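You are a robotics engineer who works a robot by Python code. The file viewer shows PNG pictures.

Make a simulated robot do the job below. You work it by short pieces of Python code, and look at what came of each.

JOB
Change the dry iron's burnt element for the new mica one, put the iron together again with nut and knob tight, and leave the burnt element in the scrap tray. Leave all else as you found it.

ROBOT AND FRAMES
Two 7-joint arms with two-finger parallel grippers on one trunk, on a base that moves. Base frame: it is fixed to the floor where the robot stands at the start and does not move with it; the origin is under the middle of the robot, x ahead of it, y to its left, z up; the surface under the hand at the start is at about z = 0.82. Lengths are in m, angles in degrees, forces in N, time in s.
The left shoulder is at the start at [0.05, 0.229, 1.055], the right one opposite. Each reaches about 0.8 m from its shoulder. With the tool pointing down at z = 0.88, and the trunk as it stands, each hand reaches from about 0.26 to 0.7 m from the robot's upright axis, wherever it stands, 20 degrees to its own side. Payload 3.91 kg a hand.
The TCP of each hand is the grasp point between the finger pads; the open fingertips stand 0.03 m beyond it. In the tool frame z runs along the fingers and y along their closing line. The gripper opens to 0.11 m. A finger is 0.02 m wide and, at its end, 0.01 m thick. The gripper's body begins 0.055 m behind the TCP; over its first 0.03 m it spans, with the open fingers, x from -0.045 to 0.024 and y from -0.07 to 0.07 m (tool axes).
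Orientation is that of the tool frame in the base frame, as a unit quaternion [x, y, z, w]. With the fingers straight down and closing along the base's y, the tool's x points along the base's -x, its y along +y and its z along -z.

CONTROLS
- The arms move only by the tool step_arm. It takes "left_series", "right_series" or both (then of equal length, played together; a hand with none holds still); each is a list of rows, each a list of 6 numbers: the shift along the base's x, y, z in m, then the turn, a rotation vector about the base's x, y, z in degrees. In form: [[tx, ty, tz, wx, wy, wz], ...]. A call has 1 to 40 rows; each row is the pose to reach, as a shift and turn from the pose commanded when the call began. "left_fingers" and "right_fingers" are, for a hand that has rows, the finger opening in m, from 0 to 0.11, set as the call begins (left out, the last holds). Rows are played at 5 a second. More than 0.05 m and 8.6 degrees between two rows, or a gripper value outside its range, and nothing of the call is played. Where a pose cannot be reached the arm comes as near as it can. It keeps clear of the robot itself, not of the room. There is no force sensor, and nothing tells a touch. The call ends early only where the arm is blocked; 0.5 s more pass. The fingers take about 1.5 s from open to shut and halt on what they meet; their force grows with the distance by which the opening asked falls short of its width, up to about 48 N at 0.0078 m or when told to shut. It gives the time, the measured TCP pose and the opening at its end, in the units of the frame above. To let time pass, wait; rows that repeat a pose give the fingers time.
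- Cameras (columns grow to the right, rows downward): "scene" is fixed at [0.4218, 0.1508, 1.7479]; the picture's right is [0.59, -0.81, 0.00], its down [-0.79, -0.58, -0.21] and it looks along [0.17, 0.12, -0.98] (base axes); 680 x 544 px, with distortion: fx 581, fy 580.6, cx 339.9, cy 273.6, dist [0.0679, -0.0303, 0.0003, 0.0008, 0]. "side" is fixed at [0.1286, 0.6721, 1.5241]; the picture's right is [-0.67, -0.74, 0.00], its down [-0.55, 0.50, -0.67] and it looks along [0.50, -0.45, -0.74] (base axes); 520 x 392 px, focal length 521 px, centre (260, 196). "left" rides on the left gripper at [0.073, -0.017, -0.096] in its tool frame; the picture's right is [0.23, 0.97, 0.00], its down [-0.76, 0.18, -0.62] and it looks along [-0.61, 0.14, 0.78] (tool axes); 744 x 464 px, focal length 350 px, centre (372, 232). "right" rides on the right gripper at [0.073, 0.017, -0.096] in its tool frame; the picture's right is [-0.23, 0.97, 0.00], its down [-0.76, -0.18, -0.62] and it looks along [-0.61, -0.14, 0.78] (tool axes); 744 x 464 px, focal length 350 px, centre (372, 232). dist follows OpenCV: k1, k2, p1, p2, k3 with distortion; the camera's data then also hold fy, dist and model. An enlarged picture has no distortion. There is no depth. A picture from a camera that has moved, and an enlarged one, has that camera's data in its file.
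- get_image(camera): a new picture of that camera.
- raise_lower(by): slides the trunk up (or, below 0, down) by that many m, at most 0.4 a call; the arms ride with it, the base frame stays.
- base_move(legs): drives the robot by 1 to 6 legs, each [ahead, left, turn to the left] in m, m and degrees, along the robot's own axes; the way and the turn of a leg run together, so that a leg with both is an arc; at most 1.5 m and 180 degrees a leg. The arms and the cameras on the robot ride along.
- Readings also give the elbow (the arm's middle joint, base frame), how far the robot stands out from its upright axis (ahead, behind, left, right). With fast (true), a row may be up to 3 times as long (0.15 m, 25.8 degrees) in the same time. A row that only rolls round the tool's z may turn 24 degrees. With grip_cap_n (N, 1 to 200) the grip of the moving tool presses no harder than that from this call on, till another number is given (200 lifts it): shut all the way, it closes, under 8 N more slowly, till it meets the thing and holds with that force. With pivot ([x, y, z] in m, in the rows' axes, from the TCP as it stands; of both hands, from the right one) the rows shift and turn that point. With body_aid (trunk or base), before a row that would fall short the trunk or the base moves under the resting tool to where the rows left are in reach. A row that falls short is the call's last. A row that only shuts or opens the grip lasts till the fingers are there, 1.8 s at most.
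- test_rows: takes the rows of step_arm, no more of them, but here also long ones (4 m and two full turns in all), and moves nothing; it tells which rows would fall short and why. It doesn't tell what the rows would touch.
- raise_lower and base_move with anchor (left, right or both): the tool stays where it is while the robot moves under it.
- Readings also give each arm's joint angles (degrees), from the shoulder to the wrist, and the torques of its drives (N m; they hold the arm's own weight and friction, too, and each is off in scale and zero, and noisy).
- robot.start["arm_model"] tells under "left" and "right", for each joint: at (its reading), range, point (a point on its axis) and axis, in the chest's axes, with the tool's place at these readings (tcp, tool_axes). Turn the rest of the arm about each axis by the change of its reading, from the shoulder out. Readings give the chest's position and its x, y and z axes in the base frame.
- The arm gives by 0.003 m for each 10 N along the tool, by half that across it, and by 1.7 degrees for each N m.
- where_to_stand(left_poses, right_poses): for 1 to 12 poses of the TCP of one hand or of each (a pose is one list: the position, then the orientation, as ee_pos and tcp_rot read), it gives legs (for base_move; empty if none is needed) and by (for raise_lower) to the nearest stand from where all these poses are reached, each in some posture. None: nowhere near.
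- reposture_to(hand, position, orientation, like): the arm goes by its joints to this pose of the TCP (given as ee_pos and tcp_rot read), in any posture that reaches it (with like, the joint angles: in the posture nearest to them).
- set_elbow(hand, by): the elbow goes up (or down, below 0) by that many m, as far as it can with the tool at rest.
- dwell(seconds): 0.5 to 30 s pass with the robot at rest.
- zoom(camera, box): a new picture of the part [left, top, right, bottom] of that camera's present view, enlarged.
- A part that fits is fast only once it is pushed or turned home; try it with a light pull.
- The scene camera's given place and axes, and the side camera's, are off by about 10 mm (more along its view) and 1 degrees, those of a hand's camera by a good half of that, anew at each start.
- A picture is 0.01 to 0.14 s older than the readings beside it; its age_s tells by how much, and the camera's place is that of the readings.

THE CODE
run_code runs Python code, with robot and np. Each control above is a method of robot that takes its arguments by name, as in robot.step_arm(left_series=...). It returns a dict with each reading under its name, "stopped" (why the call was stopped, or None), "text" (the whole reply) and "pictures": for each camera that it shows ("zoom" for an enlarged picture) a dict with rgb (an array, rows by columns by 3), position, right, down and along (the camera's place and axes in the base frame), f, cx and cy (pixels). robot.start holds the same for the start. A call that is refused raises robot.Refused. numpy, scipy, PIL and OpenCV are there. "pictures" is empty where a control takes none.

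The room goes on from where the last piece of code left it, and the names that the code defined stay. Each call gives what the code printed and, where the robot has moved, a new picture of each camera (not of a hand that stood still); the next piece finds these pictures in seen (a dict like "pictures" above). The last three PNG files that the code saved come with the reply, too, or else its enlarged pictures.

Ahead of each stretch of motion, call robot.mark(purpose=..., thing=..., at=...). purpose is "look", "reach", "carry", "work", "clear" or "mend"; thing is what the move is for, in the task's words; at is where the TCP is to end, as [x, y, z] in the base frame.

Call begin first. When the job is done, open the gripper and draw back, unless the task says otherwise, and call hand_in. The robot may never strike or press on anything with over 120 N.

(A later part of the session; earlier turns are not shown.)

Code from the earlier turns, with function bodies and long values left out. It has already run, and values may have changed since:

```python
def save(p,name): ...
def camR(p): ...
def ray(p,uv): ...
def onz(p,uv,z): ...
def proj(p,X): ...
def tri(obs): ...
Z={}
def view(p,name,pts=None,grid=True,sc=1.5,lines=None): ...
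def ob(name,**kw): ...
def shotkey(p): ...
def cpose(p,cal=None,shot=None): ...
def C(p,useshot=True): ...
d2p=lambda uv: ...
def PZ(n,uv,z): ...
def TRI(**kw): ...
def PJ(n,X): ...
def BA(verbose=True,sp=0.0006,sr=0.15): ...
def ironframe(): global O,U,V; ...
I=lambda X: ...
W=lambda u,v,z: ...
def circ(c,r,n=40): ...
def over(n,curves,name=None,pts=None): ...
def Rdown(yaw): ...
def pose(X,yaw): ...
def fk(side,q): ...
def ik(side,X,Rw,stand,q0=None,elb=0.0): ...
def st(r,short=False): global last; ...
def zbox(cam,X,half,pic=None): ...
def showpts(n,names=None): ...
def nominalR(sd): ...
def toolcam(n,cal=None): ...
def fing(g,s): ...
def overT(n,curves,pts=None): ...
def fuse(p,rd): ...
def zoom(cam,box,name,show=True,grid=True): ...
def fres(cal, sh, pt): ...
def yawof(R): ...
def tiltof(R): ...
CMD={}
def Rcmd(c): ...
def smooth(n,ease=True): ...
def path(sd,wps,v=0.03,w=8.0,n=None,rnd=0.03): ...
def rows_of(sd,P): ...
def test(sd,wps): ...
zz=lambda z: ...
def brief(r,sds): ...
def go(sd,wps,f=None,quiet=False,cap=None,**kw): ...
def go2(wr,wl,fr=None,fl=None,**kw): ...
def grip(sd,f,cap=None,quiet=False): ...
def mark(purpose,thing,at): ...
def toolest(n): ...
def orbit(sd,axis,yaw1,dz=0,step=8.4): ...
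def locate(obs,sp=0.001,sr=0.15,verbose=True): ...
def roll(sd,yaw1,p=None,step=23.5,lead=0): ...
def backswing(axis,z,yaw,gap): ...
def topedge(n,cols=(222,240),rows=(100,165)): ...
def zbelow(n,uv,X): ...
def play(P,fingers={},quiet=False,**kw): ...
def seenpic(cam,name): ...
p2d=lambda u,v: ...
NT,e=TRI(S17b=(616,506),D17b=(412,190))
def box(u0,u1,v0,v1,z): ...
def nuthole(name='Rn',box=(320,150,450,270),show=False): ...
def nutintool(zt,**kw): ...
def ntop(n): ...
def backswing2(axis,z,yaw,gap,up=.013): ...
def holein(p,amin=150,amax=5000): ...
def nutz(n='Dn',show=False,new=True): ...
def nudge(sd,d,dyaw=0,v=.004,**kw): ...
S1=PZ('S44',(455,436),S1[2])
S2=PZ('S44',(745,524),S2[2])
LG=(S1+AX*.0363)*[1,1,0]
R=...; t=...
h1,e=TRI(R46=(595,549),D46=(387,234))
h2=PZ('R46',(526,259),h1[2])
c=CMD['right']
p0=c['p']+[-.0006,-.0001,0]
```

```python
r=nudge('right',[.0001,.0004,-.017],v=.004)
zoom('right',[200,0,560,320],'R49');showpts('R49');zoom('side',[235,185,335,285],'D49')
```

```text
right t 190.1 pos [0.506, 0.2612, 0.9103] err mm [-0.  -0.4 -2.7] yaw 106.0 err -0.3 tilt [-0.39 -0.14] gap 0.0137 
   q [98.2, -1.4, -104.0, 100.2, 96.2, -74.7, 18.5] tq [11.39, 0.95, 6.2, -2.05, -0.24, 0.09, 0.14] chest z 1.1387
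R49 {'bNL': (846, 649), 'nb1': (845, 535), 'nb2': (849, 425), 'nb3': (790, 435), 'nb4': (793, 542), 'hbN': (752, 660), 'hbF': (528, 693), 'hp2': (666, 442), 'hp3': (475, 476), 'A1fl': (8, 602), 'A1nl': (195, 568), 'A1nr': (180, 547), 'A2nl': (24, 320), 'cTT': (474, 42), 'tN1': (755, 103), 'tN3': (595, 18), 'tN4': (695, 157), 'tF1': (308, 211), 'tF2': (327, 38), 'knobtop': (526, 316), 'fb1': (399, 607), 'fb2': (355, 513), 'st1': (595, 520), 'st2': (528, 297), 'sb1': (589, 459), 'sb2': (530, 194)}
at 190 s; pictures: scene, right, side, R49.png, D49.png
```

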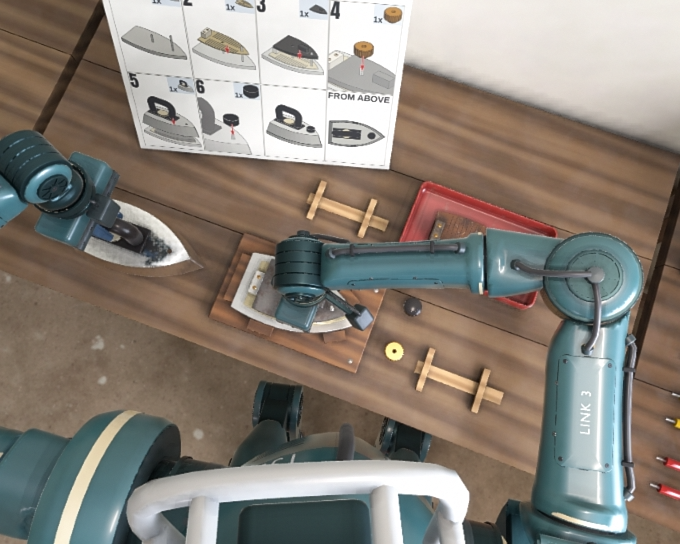

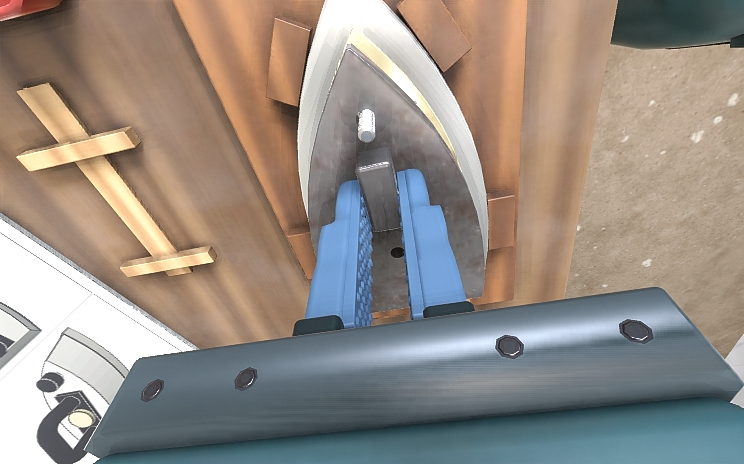

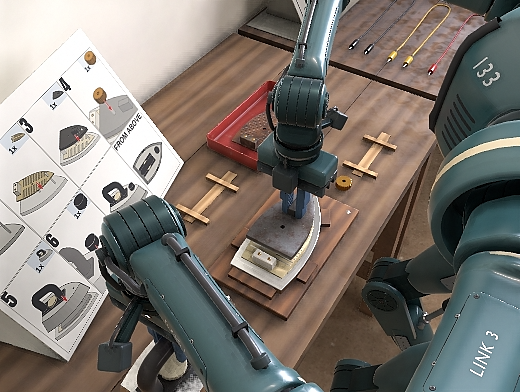

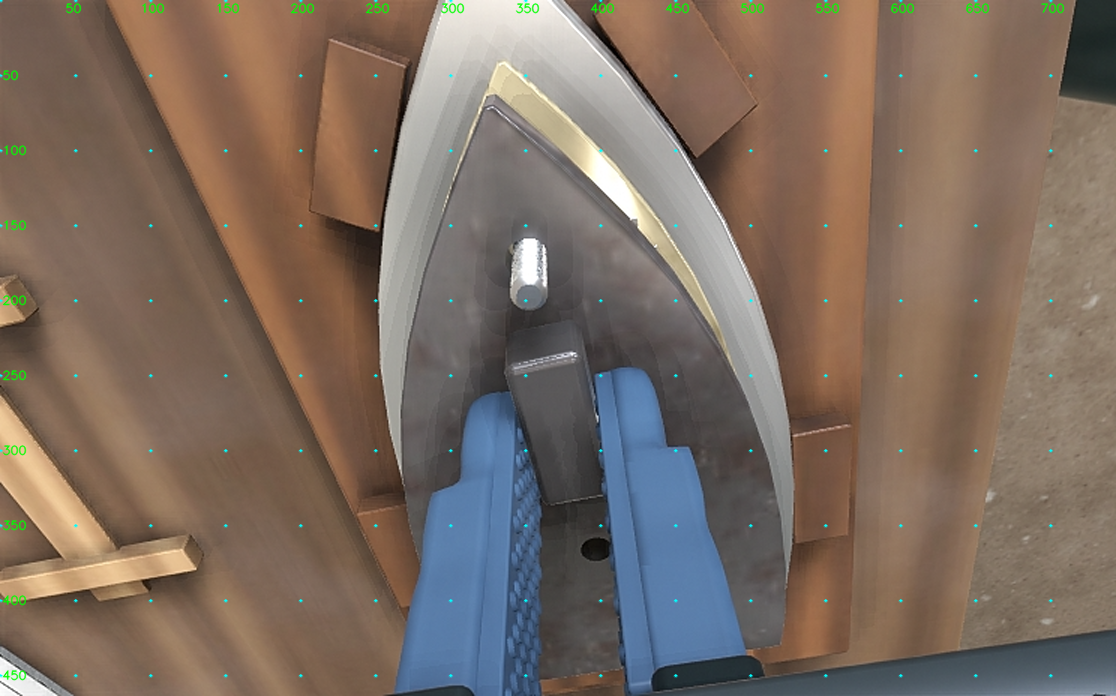

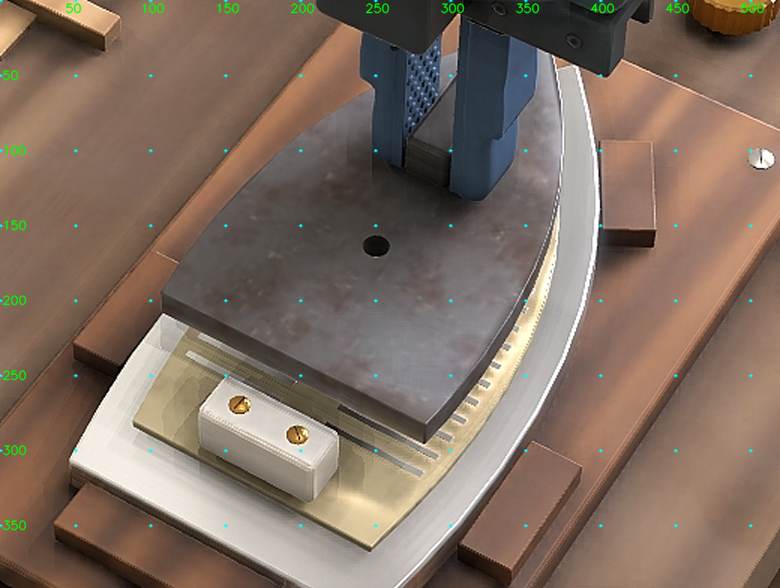

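```python
t,R=locate({'R49':{'nb1':(847,535),'nb2':(850,425),'nb3':(792,435),'tN1':(757,104),'tN4':(697,157),'tF1':(310,211),'tF2':(329,39),'fb2':(357,513),'A1nl':(196,569),'A1nr':(182,547)}})
h1,e=TRI(R49=(595,549),D49=(376,246));print(h1,e,(h1-S1)*1000, R.inv().apply(h1-t),'front stud',(PZ('R49',(528,297),S2[2])-S2)*1000)
```

```text
tool [0.5071 0.2614 0.9109] yaw 105.57 [-0.3034 -0.1848] res [-0.4 -0.2  0.4 -0.  -0.   0.2  0.1 -0.3 -0.4  0.2 -0.1  0.1  0.4 -0.3 -0.1  0.3  0.2 -0.4 -0.2  0.4] vs cmd [ 1.1 -0.2 -2.1]
[0.4975 0.2962 0.8792] [array([ 0.1, -0. ]), array([-0.1, -0. ])] [0.7603 0.6144 9.4603] [-0.0361 -0.0002  0.0317] front stud [-0.1812 -0.1964  0.    ]
at 190 s; pictures: none, as the robot has not moved
```

```python
c=CMD['right'];p0=c['p']+[-.0007,-.0004,0]
r=play({'right':[np.r_[p0+zz(-z),c['yaw']+.25] for z in(0,.001,.0025,.004,.006,.008,.010)]})
zoom('side',[235,185,335,285],'D50');zoom('right',[200,0,560,320],'R50')
```

```text
right t 191.8 pos [0.5067, 0.2601, 0.9029] err mm [ 1.4 -1.1 -0.1] yaw 106.2 err -0.3 tilt [-0.09  0.07] gap 0.0137 
   q [97.6, -1.4, -104.6, 100.4, 95.0, -74.1, 18.5] tq [11.3, 2.04, 5.67, -1.14, -0.24, 0.21, 0.14] chest z 1.1387
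at 192 s; pictures: scene, right, side, D50.png, R50.png
```

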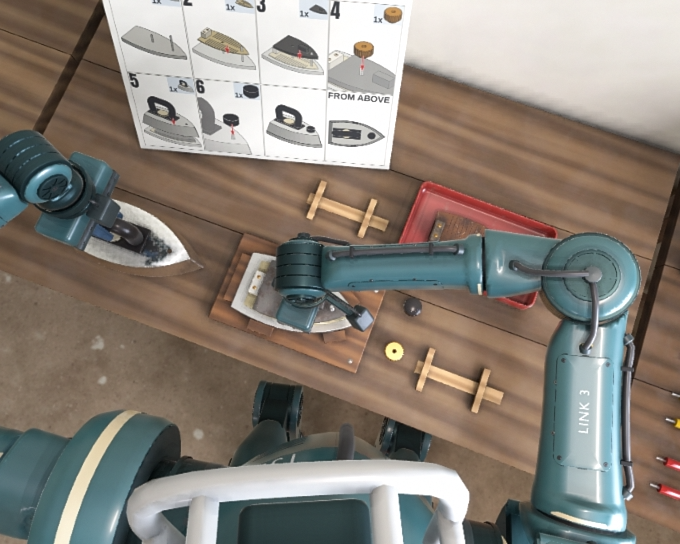

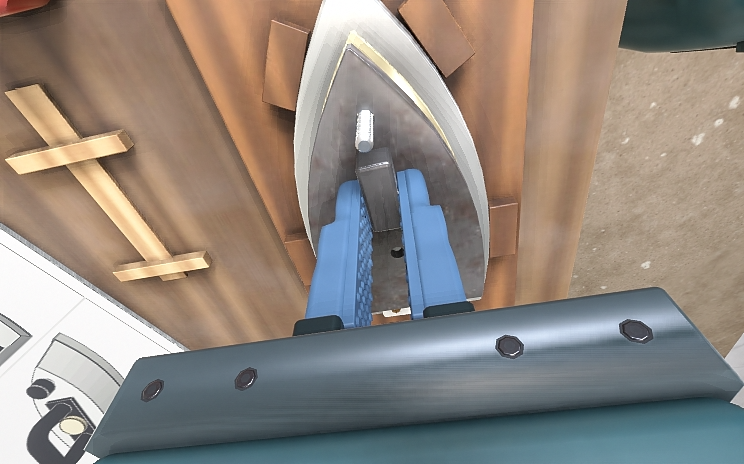

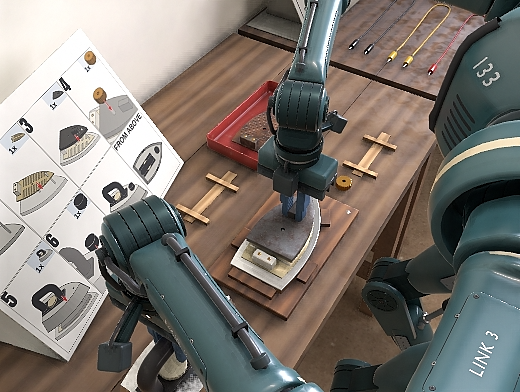

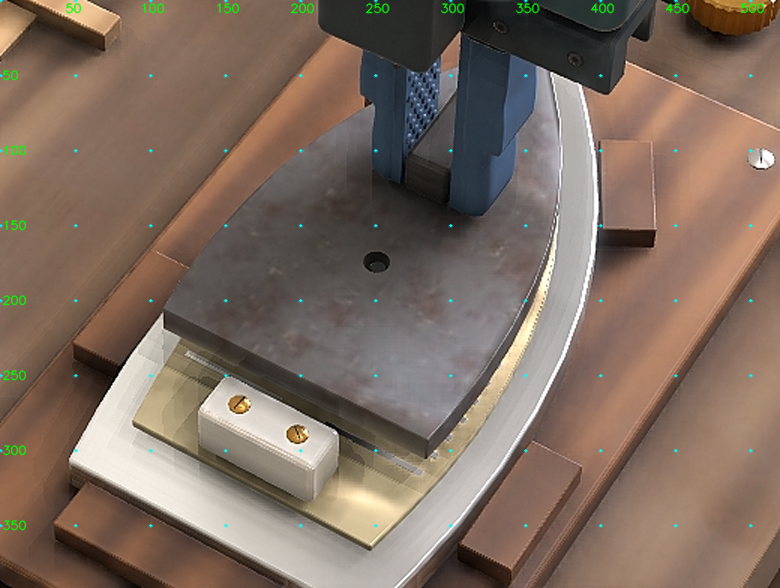

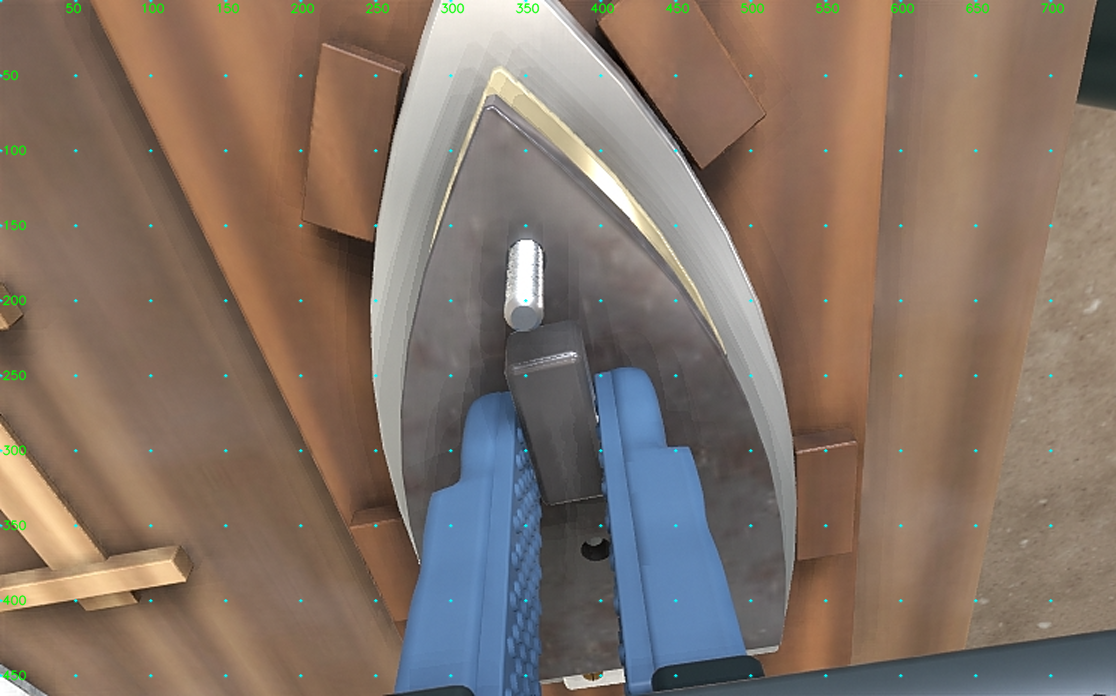

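```python
r=nudge('right',[0,0,-.0165],v=.004)
zoom('side',[235,185,335,285],'D51')
mark('clear','pressure plate',LG+zz(.94))
r=grip('right',.032)
zoom('scene',[370,290,440,370],'S51');zoom('side',[295,150,365,205],'D51n')
```

```text
right t 193.4 pos [0.5057, 0.2607, 0.8874] err mm [ 0.4 -0.5  0.9] yaw 106.2 err -0.3 tilt [-0.09  0.07] gap 0.0137 
   q [96.5, -2.0, -106.6, 99.9, 93.7, -72.3, 18.8] tq [11.11, 0.23, 5.68, -1.23, -0.1, 0.22, 0.12] chest z 1.1381
right t 194.2 pos [0.5057, 0.2611, 0.8874] err mm [ 0.4 -0.1  0.9] yaw 106.2 err -0.3 tilt [-0.09  0.07] gap 0.0315 
   q [96.5, -2.1, -106.6, 99.8, 93.8, -72.3, 18.7] tq [9.73, 1.46, 4.28, -0.75, -0.14, 0.12, 0.11] chest z 1.1381
at 194 s; pictures: scene, right, side, D51.png, S51.png, D51n.png
```

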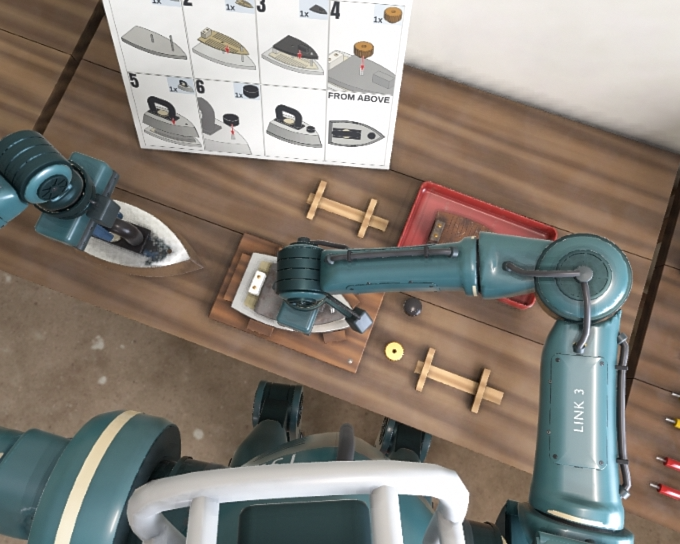

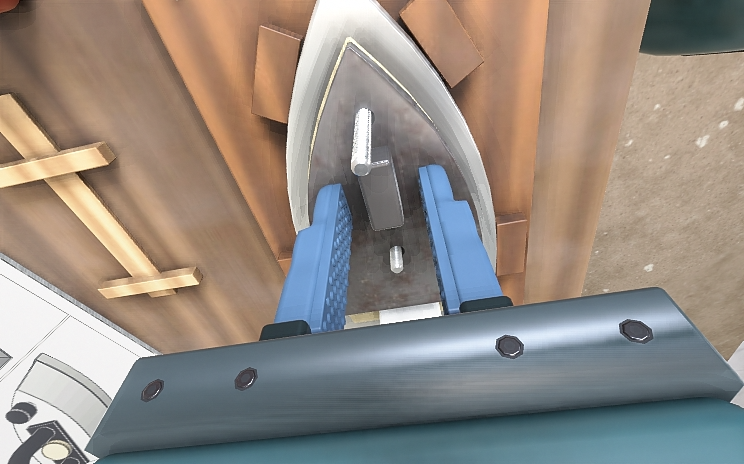

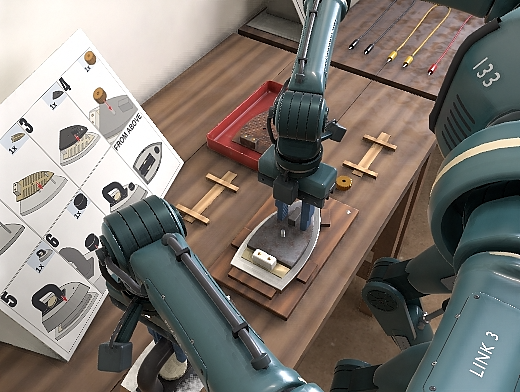

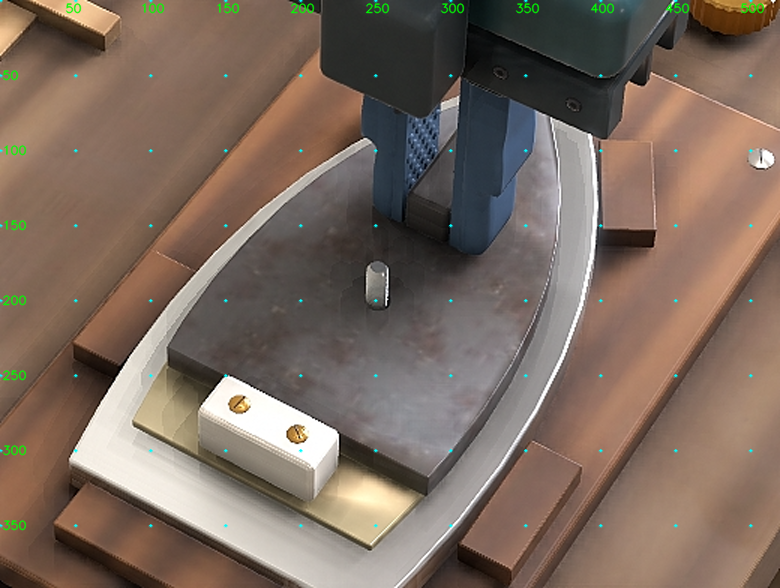

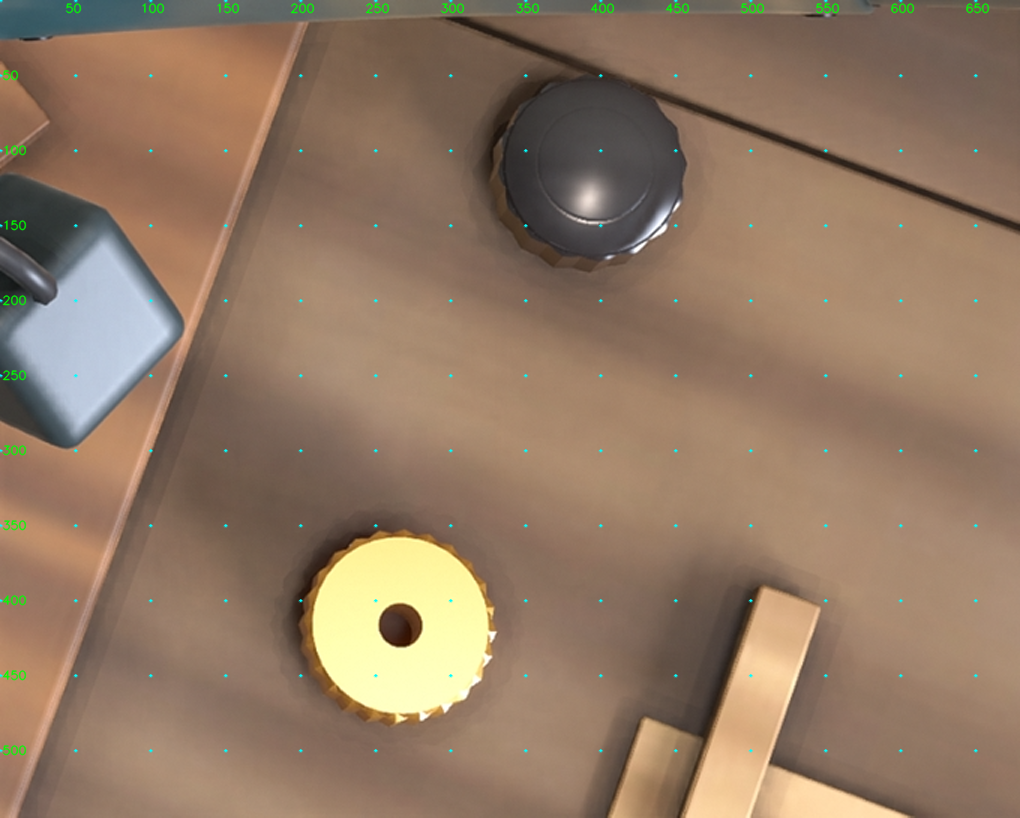

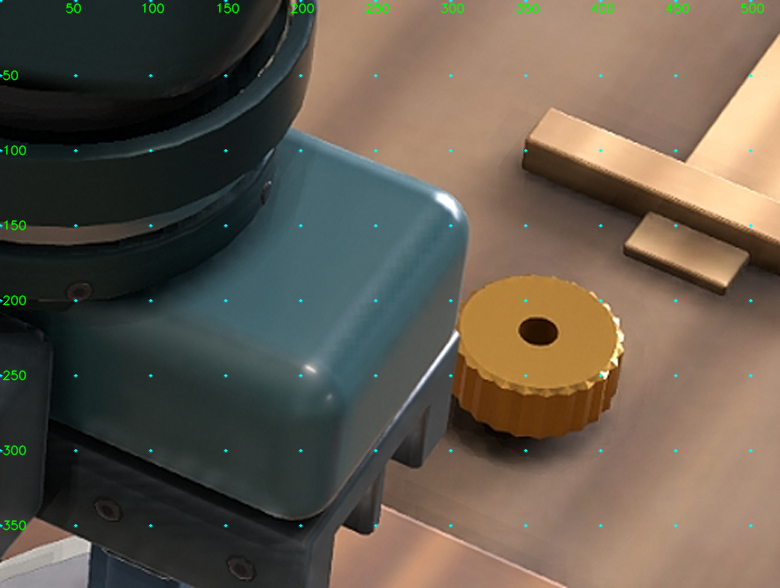

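```python
NB,e=TRI(S51=(400,625),D51n=(538,331));print(NB,e);KB=PZ('S51',(596,164),.842);print('knob',KB)
NP=NB*[1,1,0];ZNP=NB[2]+.0205
mark('reach','nut',NP+zz(ZNP))
p0=CMD['right']['p']*[1,1,0]
P=path('right',[(p0+zz(.915),108),(p0+zz(.947),130),(NP+zz(.94),250),(NP+zz(.89),272),(NP+zz(ZNP+.004),275)],v=.022,w=8.3,rnd=.015);print(len(P),np.abs(np.diff(P[:,3])).max())
r=play({'right':P},{'right':.042})
zoom('right',[130,20,530,280],'R52');showpts('R52')
print(nutintool(r['right_ee_pos'][2]-NB[2]))
```

```text
[0.5242 0.114  0.8365] [array([ 0.1, -0.7]), array([0.6, 0.2])]
knob [0.5992 0.1301 0.842 ]
27 8.462067006183815
right t 200.0 pos [0.5275, 0.1148, 0.8584] err mm [ 3.3  0.8 -2.6] yaw 275.0 err -0.1 tilt [ 0.18 -0.32] gap 0.0417 
   q [90.9, 23.5, -109.8, 127.7, 78.5, -74.5, -144.9] tq [8.95, -0.43, 3.71, 1.4, -0.14, 0.06, 0.21] chest z 1.1383
R52 {'bNR': (249, 364), 'sN': (262, 241), 'B1fl': (918, 629), 'B1fr': (931, 662), 'tN2': (343, 24)}
[-0.     -0.0017  0.0219]
at 200 s; pictures: scene, right, side, R52.png
```

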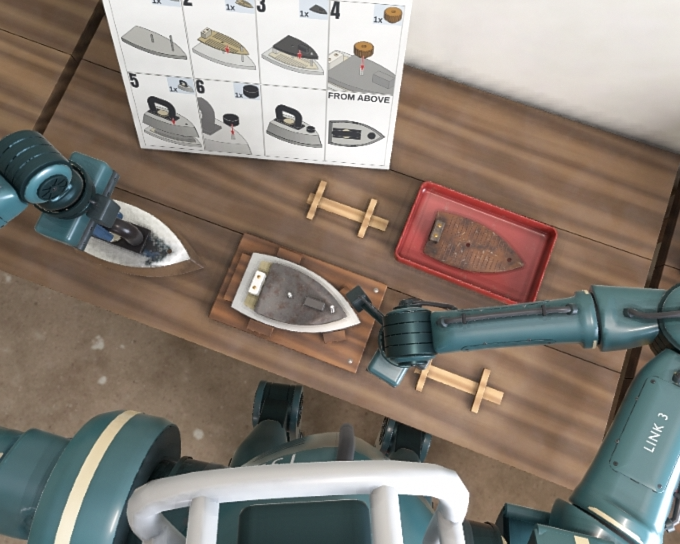

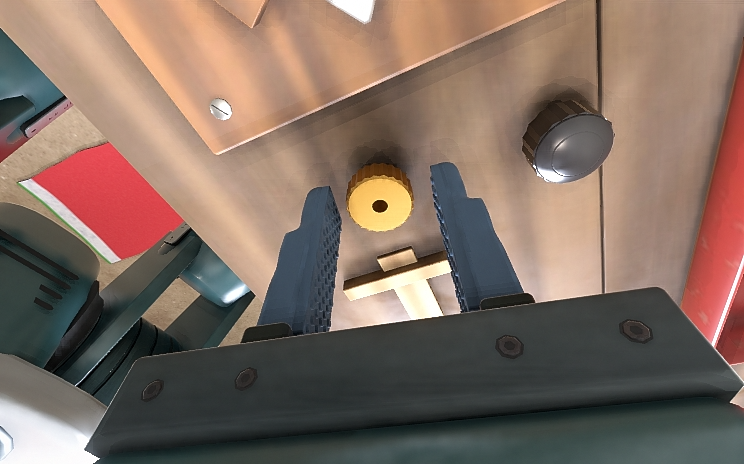

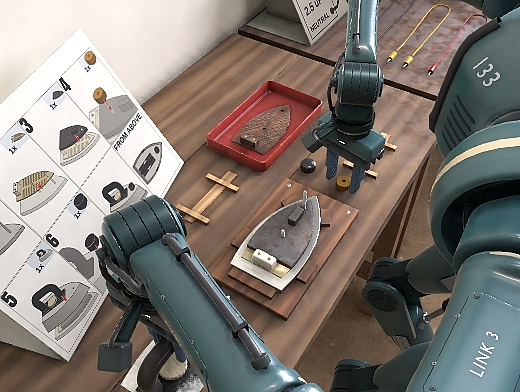

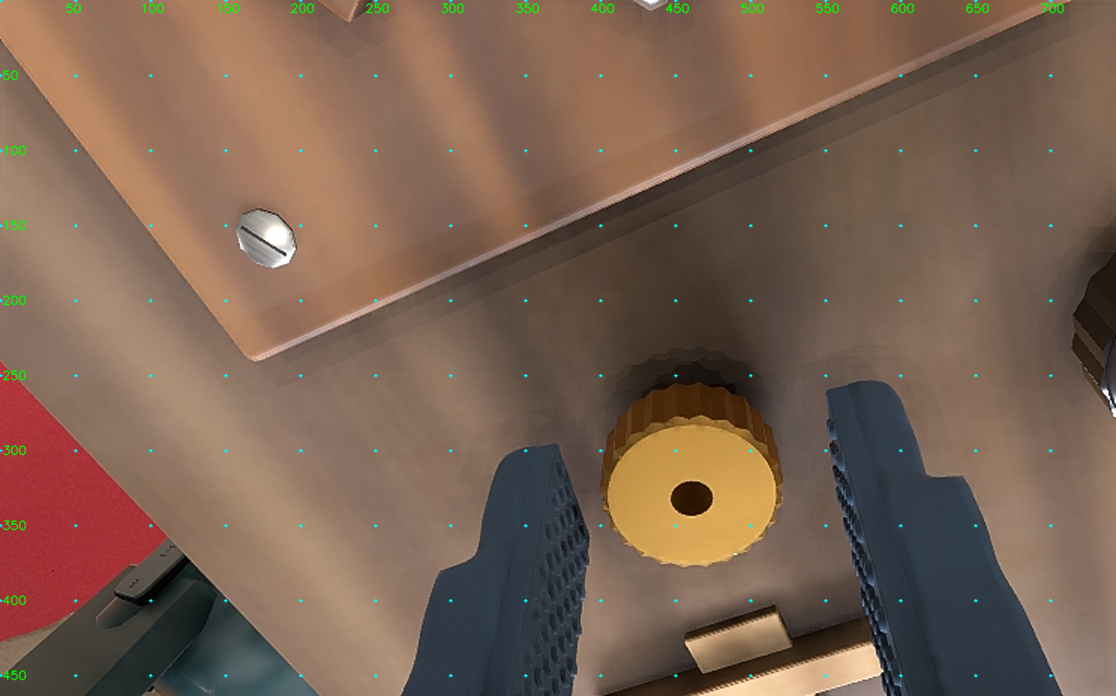

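```python
r=go('right',[(NP+zz(ZNP+.0005),275)],v=.002)
k=nutintool(r['right_ee_pos'][2]-NB[2]);print(k)
zoom('scene',[275,275,355,335],'S53');zoom('side',[260,180,325,255],'D53');zoom('right',[130,20,530,280],'R53');showpts('R53')
```

```text
right t 200.8 pos [0.5255, 0.1129, 0.8581] err mm [ 1.3 -1.1  0.6] yaw 275.0 err -0.1 tilt [ 0.17 -0.15] gap 0.0417 
   q [90.6, 23.6, -110.2, 127.8, 77.9, -74.3, -144.7] tq [8.75, 0.49, 3.48, 1.2, -0.22, 0.14, 0.07] chest z 1.1383
[-0.0004 -0.0015  0.0216]
R53 {'bNR': (242, 360), 'sN': (254, 234), 'B1fl': (921, 630), 'B1fr': (934, 663), 'tN2': (336, 10)}
at 201 s; pictures: scene, side, S53.png, D53.png, R53.png
```

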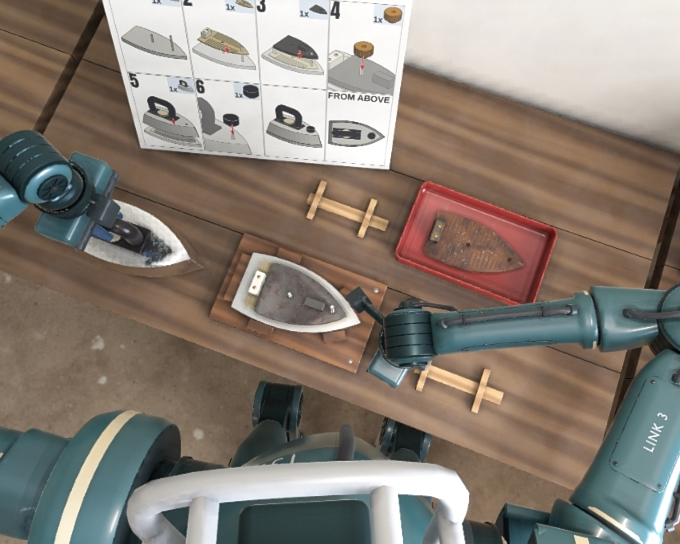

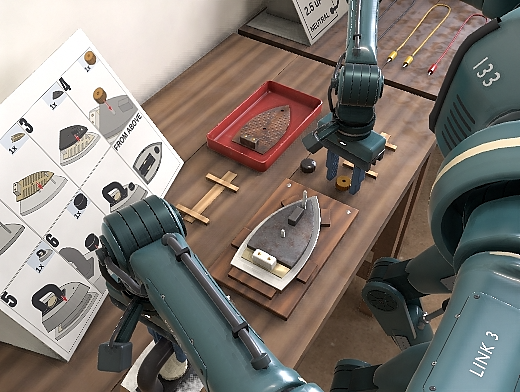

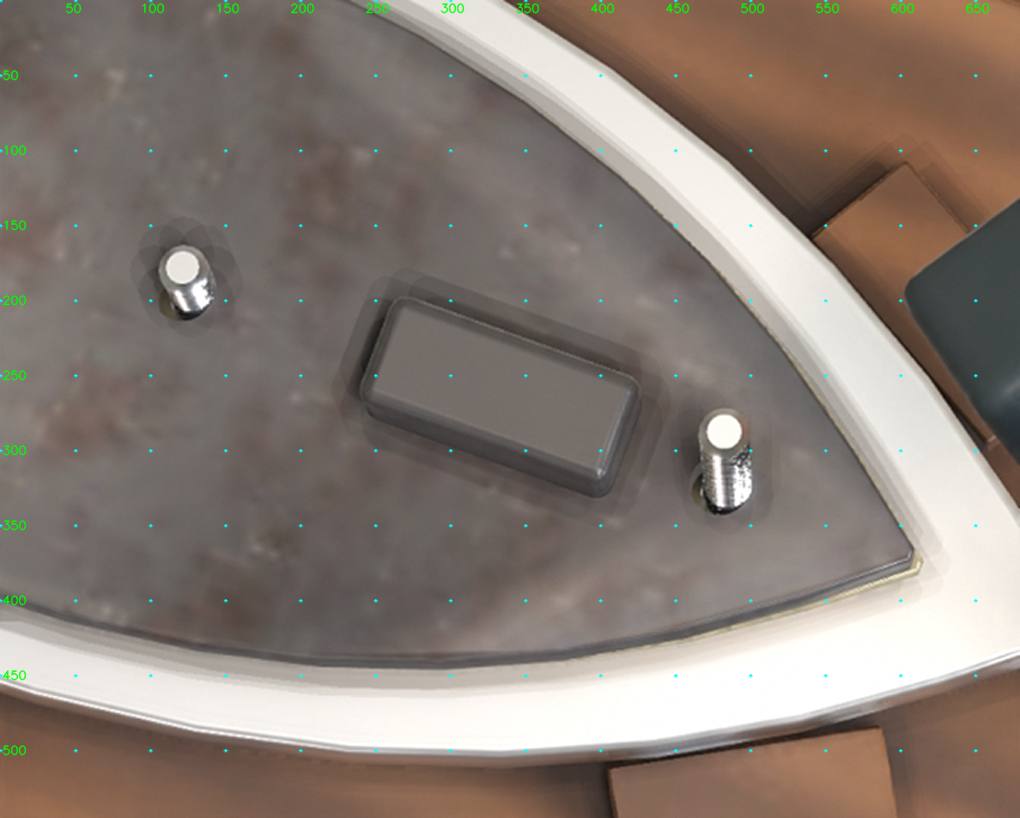

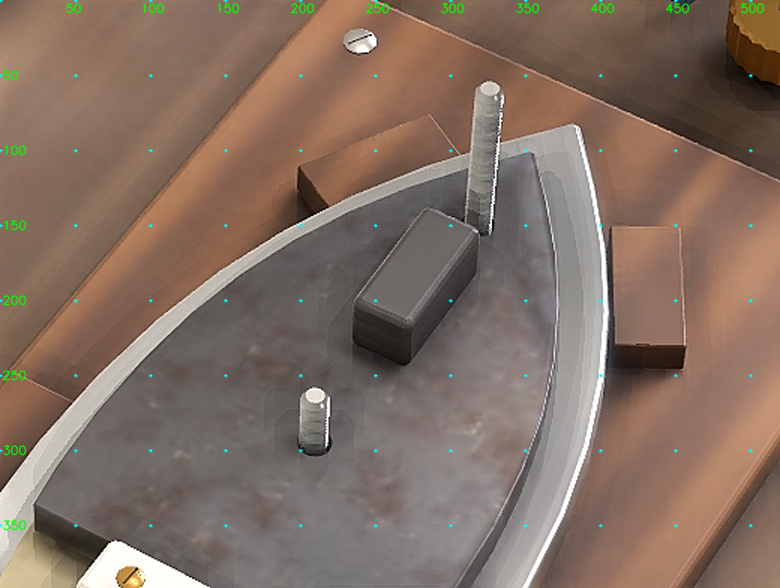

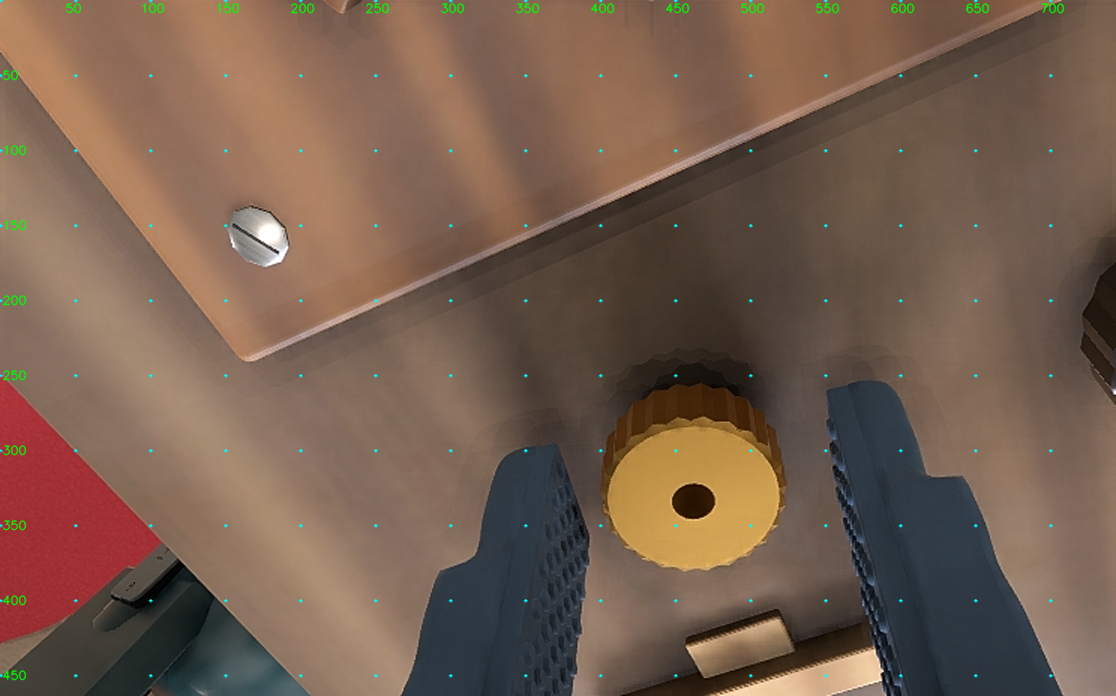

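```python
S1,e1=TRI(S53=(182,266),D53=(315,395));S2,e2=TRI(S53=(724,432),D53=(489,89));print(S1,e1,S2,e2)
c=CMD['right'];r=play({'right':[np.r_[c['p']-Rdown(275).apply([0,.0008,0]),275]]*4},{'right':0})
print(nutintool(.0212))
NX=S1*[1,1,0]
mark('carry','nut',NX+zz(.897))
r=go('right',[(NP+zz(.95),278),(NX+zz(.955),289),(NX+zz(.912),290)],v=.025,rnd=.022)
zoom('right',[200,0,560,300],'R54');showpts('R54');zoom('side',[255,195,325,255],'D54')
```

```text
[0.4972 0.2955 0.8699] [array([ 0., -0.]), array([0., 0.])] [0.5161 0.228  0.8975] [array([ 0. , -0.5]), array([0.3, 0.1])]
right t 202.2 pos [0.5254, 0.1135, 0.8565] err mm [ 2.  -0.5 -1. ] yaw 275.0 err -0.1 tilt [ 0.17 -0.15] gap 0.0267 
   q [90.6, 23.6, -110.2, 127.9, 77.8, -74.4, -144.5] tq [8.95, -0.5, 3.81, 0.69, -0.1, 0.14, 0.1] chest z 1.1383
[0.0002 0.     0.0212]
right t 205.7 pos [0.4982, 0.2939, 0.9119] err mm [ 1.  -1.6 -0.1] yaw 290.0 err 0.1 tilt [ 0.19 -0.13] gap 0.0267 
   q [95.1, -6.6, -100.2, 92.6, 94.6, -79.1, -167.2] tq [10.17, 1.44, 4.27, -0.61, -0.24, 0.14, 0.17] chest z 1.1352
R54 {'bFR': (831, 681), 'sN': (427, 693), 'sF': (790, 659), 'nb1': (185, 171), 'nb2': (255, 351), 'nb3': (319, 343), 'nb4': (258, 161), 'cTN': (204, 48), 'hp1': (363, 63), 'hp2': (493, 600), 'hp3': (678, 581), 'A2nl': (1076, 469), 'A2nr': (1068, 498), 'tN1': (426, 604), 'tN2': (499, 667), 'tN3': (536, 645), 'tN4': (465, 580), 'tF1': (764, 568), 'tF2': (705, 647), 'fb1': (901, 60), 'fb2': (875, 268), 'st1': (560, 410), 'sb1': (558, 352), 'sb2': (590, 584)}
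at 206 s; pictures: scene, right, side, R54.png, D54.png
```

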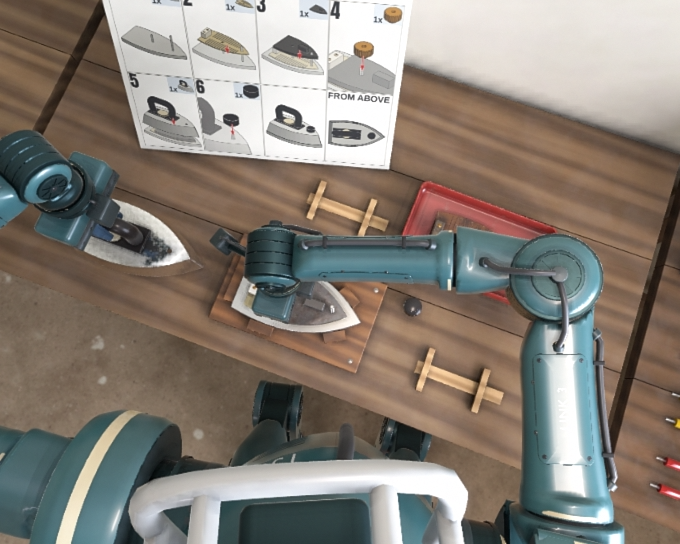

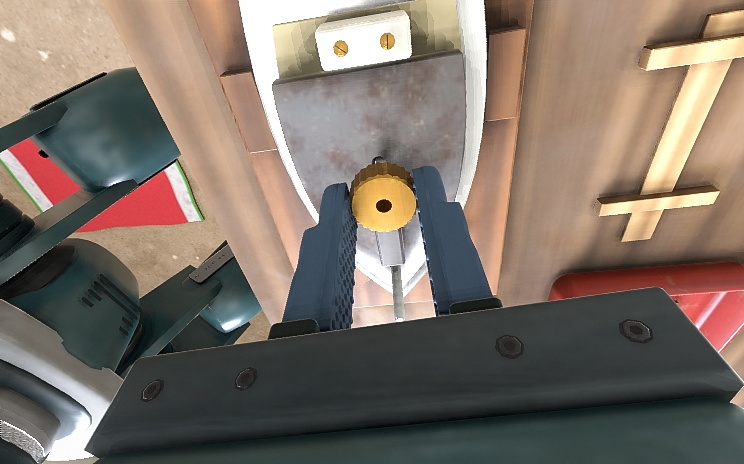

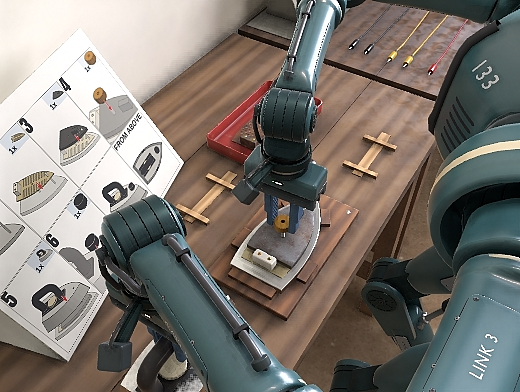

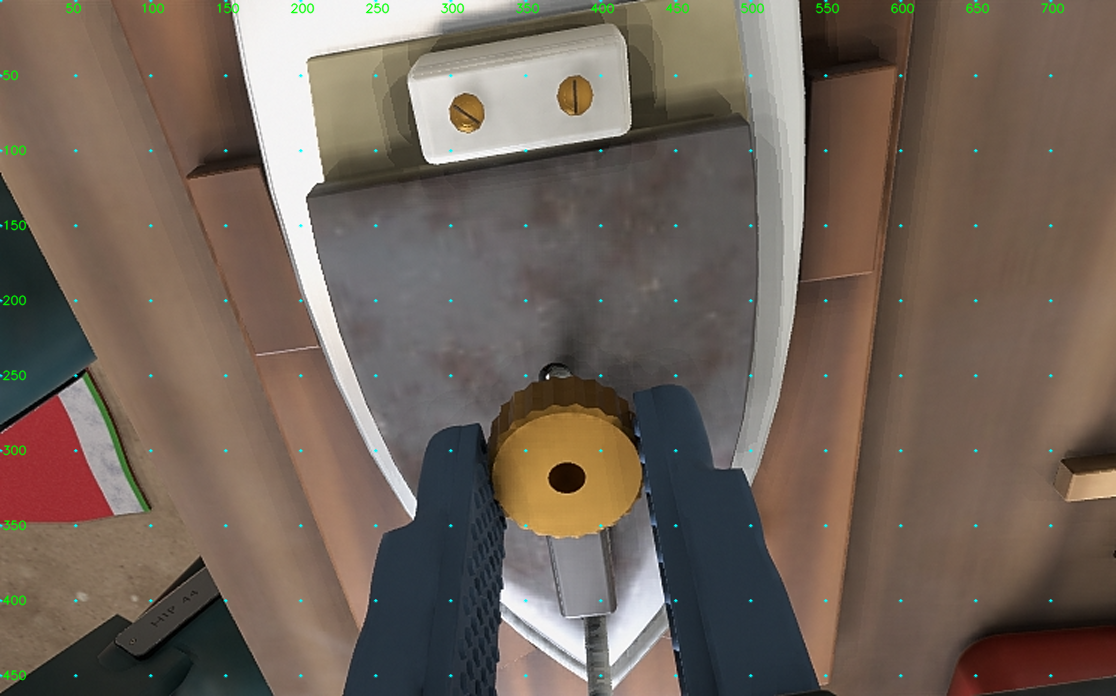

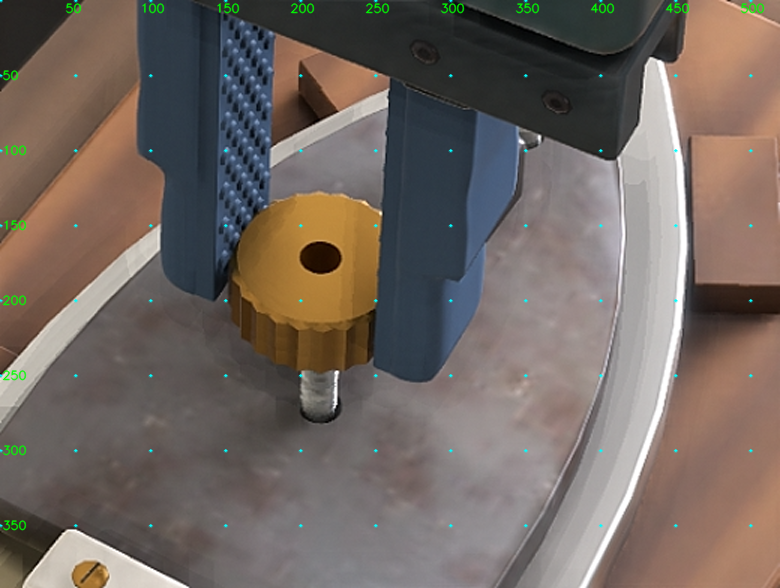

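```python
t,R=locate({'R54':{'nb1':(187,177),'nb2':(256,355),'nb3':(320,347),'nb4':(260,167),'fb1':(896,66),'fb2':(872,272),'A2nl':(1069,472),'A2nr':(1062,501),'bFR':(829,684)}})
k=nutintool(.0212);X=t+R.apply(k);print(k,X,(X-S1)*1000)
print('side',[zbelow('D54',(320,257),X)],PJ('D54',X))
```

```text
tool [0.4975 0.295  0.9132] yaw -69.90 [0.2182 0.0334] res [-0.3 -0.4 -0.3 -0.2 -0.1  0.1 -0.1 -0.2 -0.   0.8 -0.7  0.6  1.4  0.2  0.8 -0.2 -0.6 -1.2] vs cmd [ 0.3 -0.4  1.2]
[0.0002 0.     0.0212] [0.4975 0.2953 0.892 ] [ 0.3487 -0.1853 22.0873]
side [np.float64(0.8923999057442985)] [324.1552 258.666 ]
at 206 s; pictures: 334_zoom.png
```

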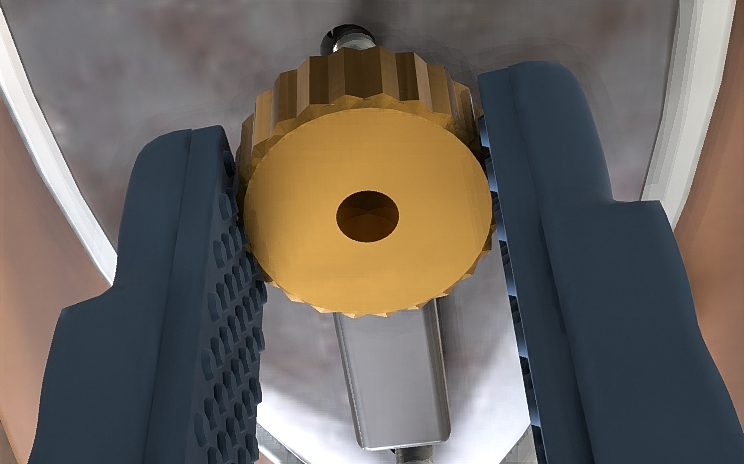

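```python
c=CMD['right'];p0=c['p']+[-.0003,0,0]
r=play({'right':[np.r_[p0+zz(-z),290] for z in(.001,.003,.005,.0065,.008,.0095,.011)]})
print(nutz(show=False));k=nutintool(.0212,show=True);print(k)
view(Z['Dn'],'Dn')
```

```text
right t 207.2 pos [0.4987, 0.2942, 0.9008] err mm [ 1.8 -1.3 -0.2] yaw 290.0 err 0.0 tilt [0. 0.] gap 0.0267 
   q [93.9, -6.7, -101.2, 92.5, 93.4, -78.1, -167.2] tq [10.31, 2.46, 4.03, -0.91, -0.44, -0.23, 0.17] chest z 1.1352
0.8818
[0.0002 0.     0.0212]
at 207 s; pictures: scene, right, side, Rn.png, Dn.png
```

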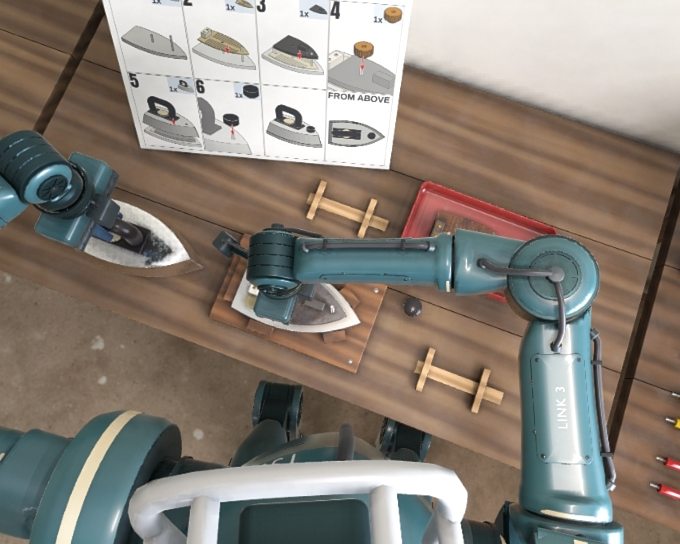

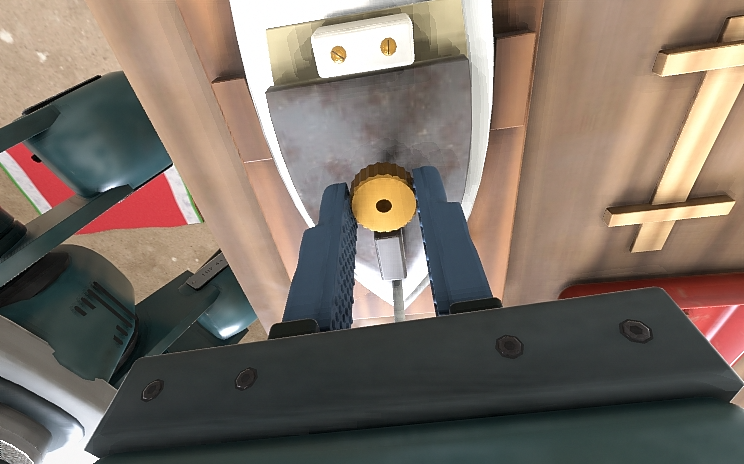

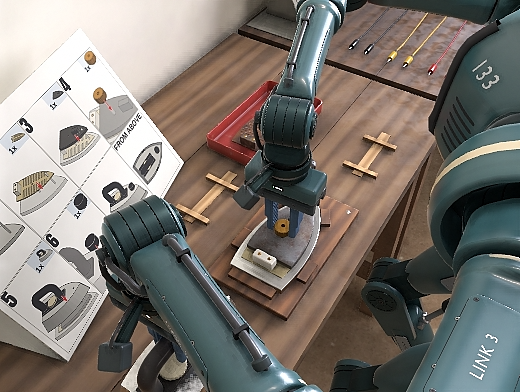

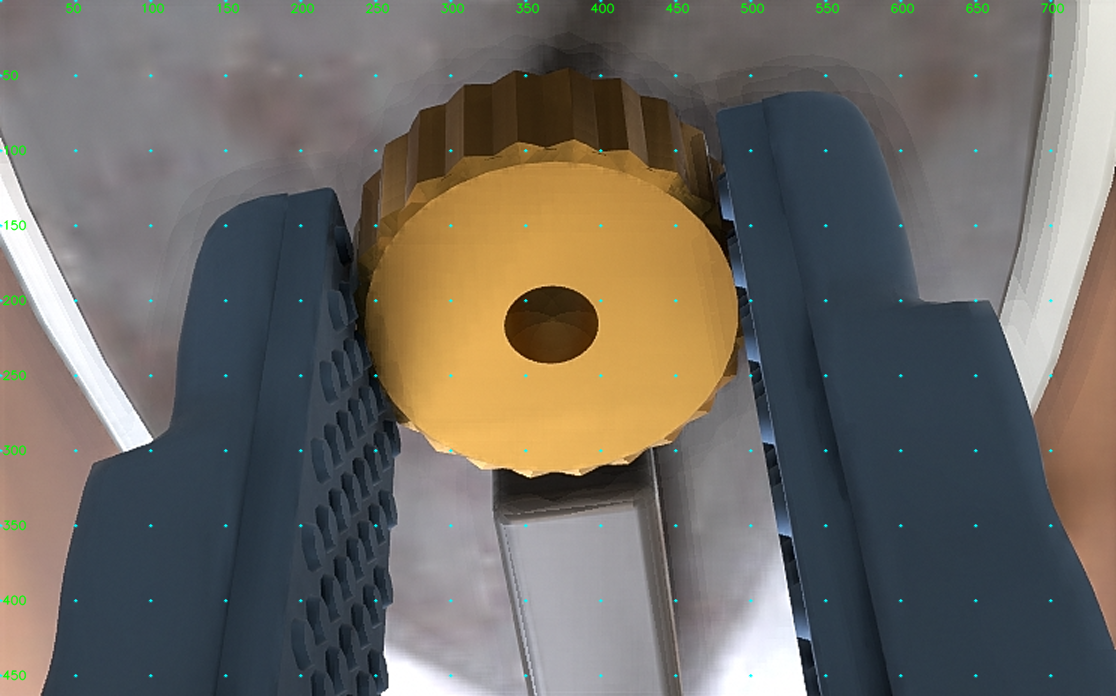

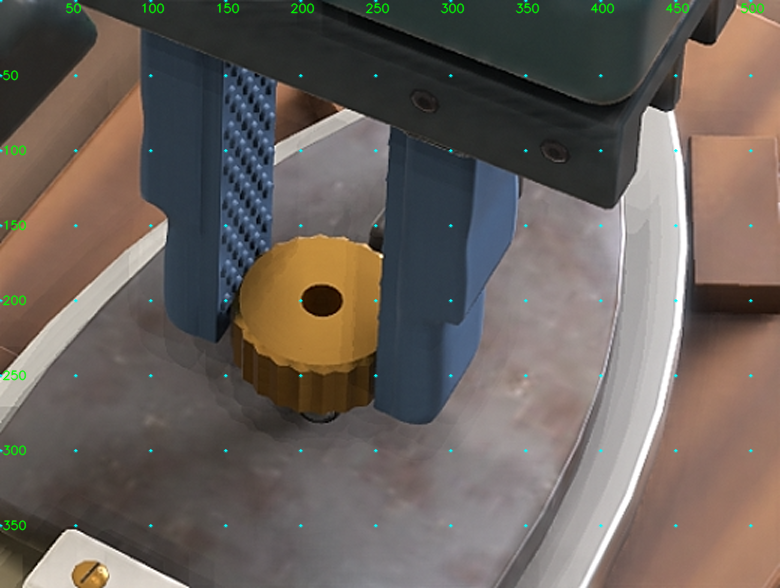

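```python
NT=np.r_[S1[:2],NT[2]]
mark('work','nut (screw on)',NX+zz(.894))
r=nudge('right',[0,0,-.0062],v=.002)
a=nutz();print('at thread',a)
NON=0
r=play({'right':roll('right',-43,CMD['right']['p']+zz(-.0008),step=15)});NON+=333
b=nutz(show=True);print(NON,b,nutintool(.0212))
```

```text
right t 208.1 pos [0.4975, 0.2957, 0.8975] err mm [0.6 0.2 2.7] yaw 290.0 err 0.0 tilt [ 0.09 -0.07] gap 0.0267 
   q [93.4, -7.0, -101.6, 92.0, 93.0, -77.9, -167.2] tq [8.63, 1.17, 2.91, -2.23, -0.57, 0.04, 0.05] chest z 1.1354
at thread 0.8769
right t 213.1 pos [0.4982, 0.2951, 0.8955] err mm [ 1.3 -0.4  1.5] yaw -43.0 err -0.1 tilt [ 0.11 -0.04] gap 0.0267 
   q [100.9, -9.4, -109.5, 91.9, 100.7, -68.8, 164.9] tq [9.11, 2.02, 2.87, -1.71, -0.35, 0.21, 0.25] chest z 1.1412
333 0.8759 [ 0.0003 -0.      0.0212]
at 213 s; pictures: scene, right, side, Dn.png
```

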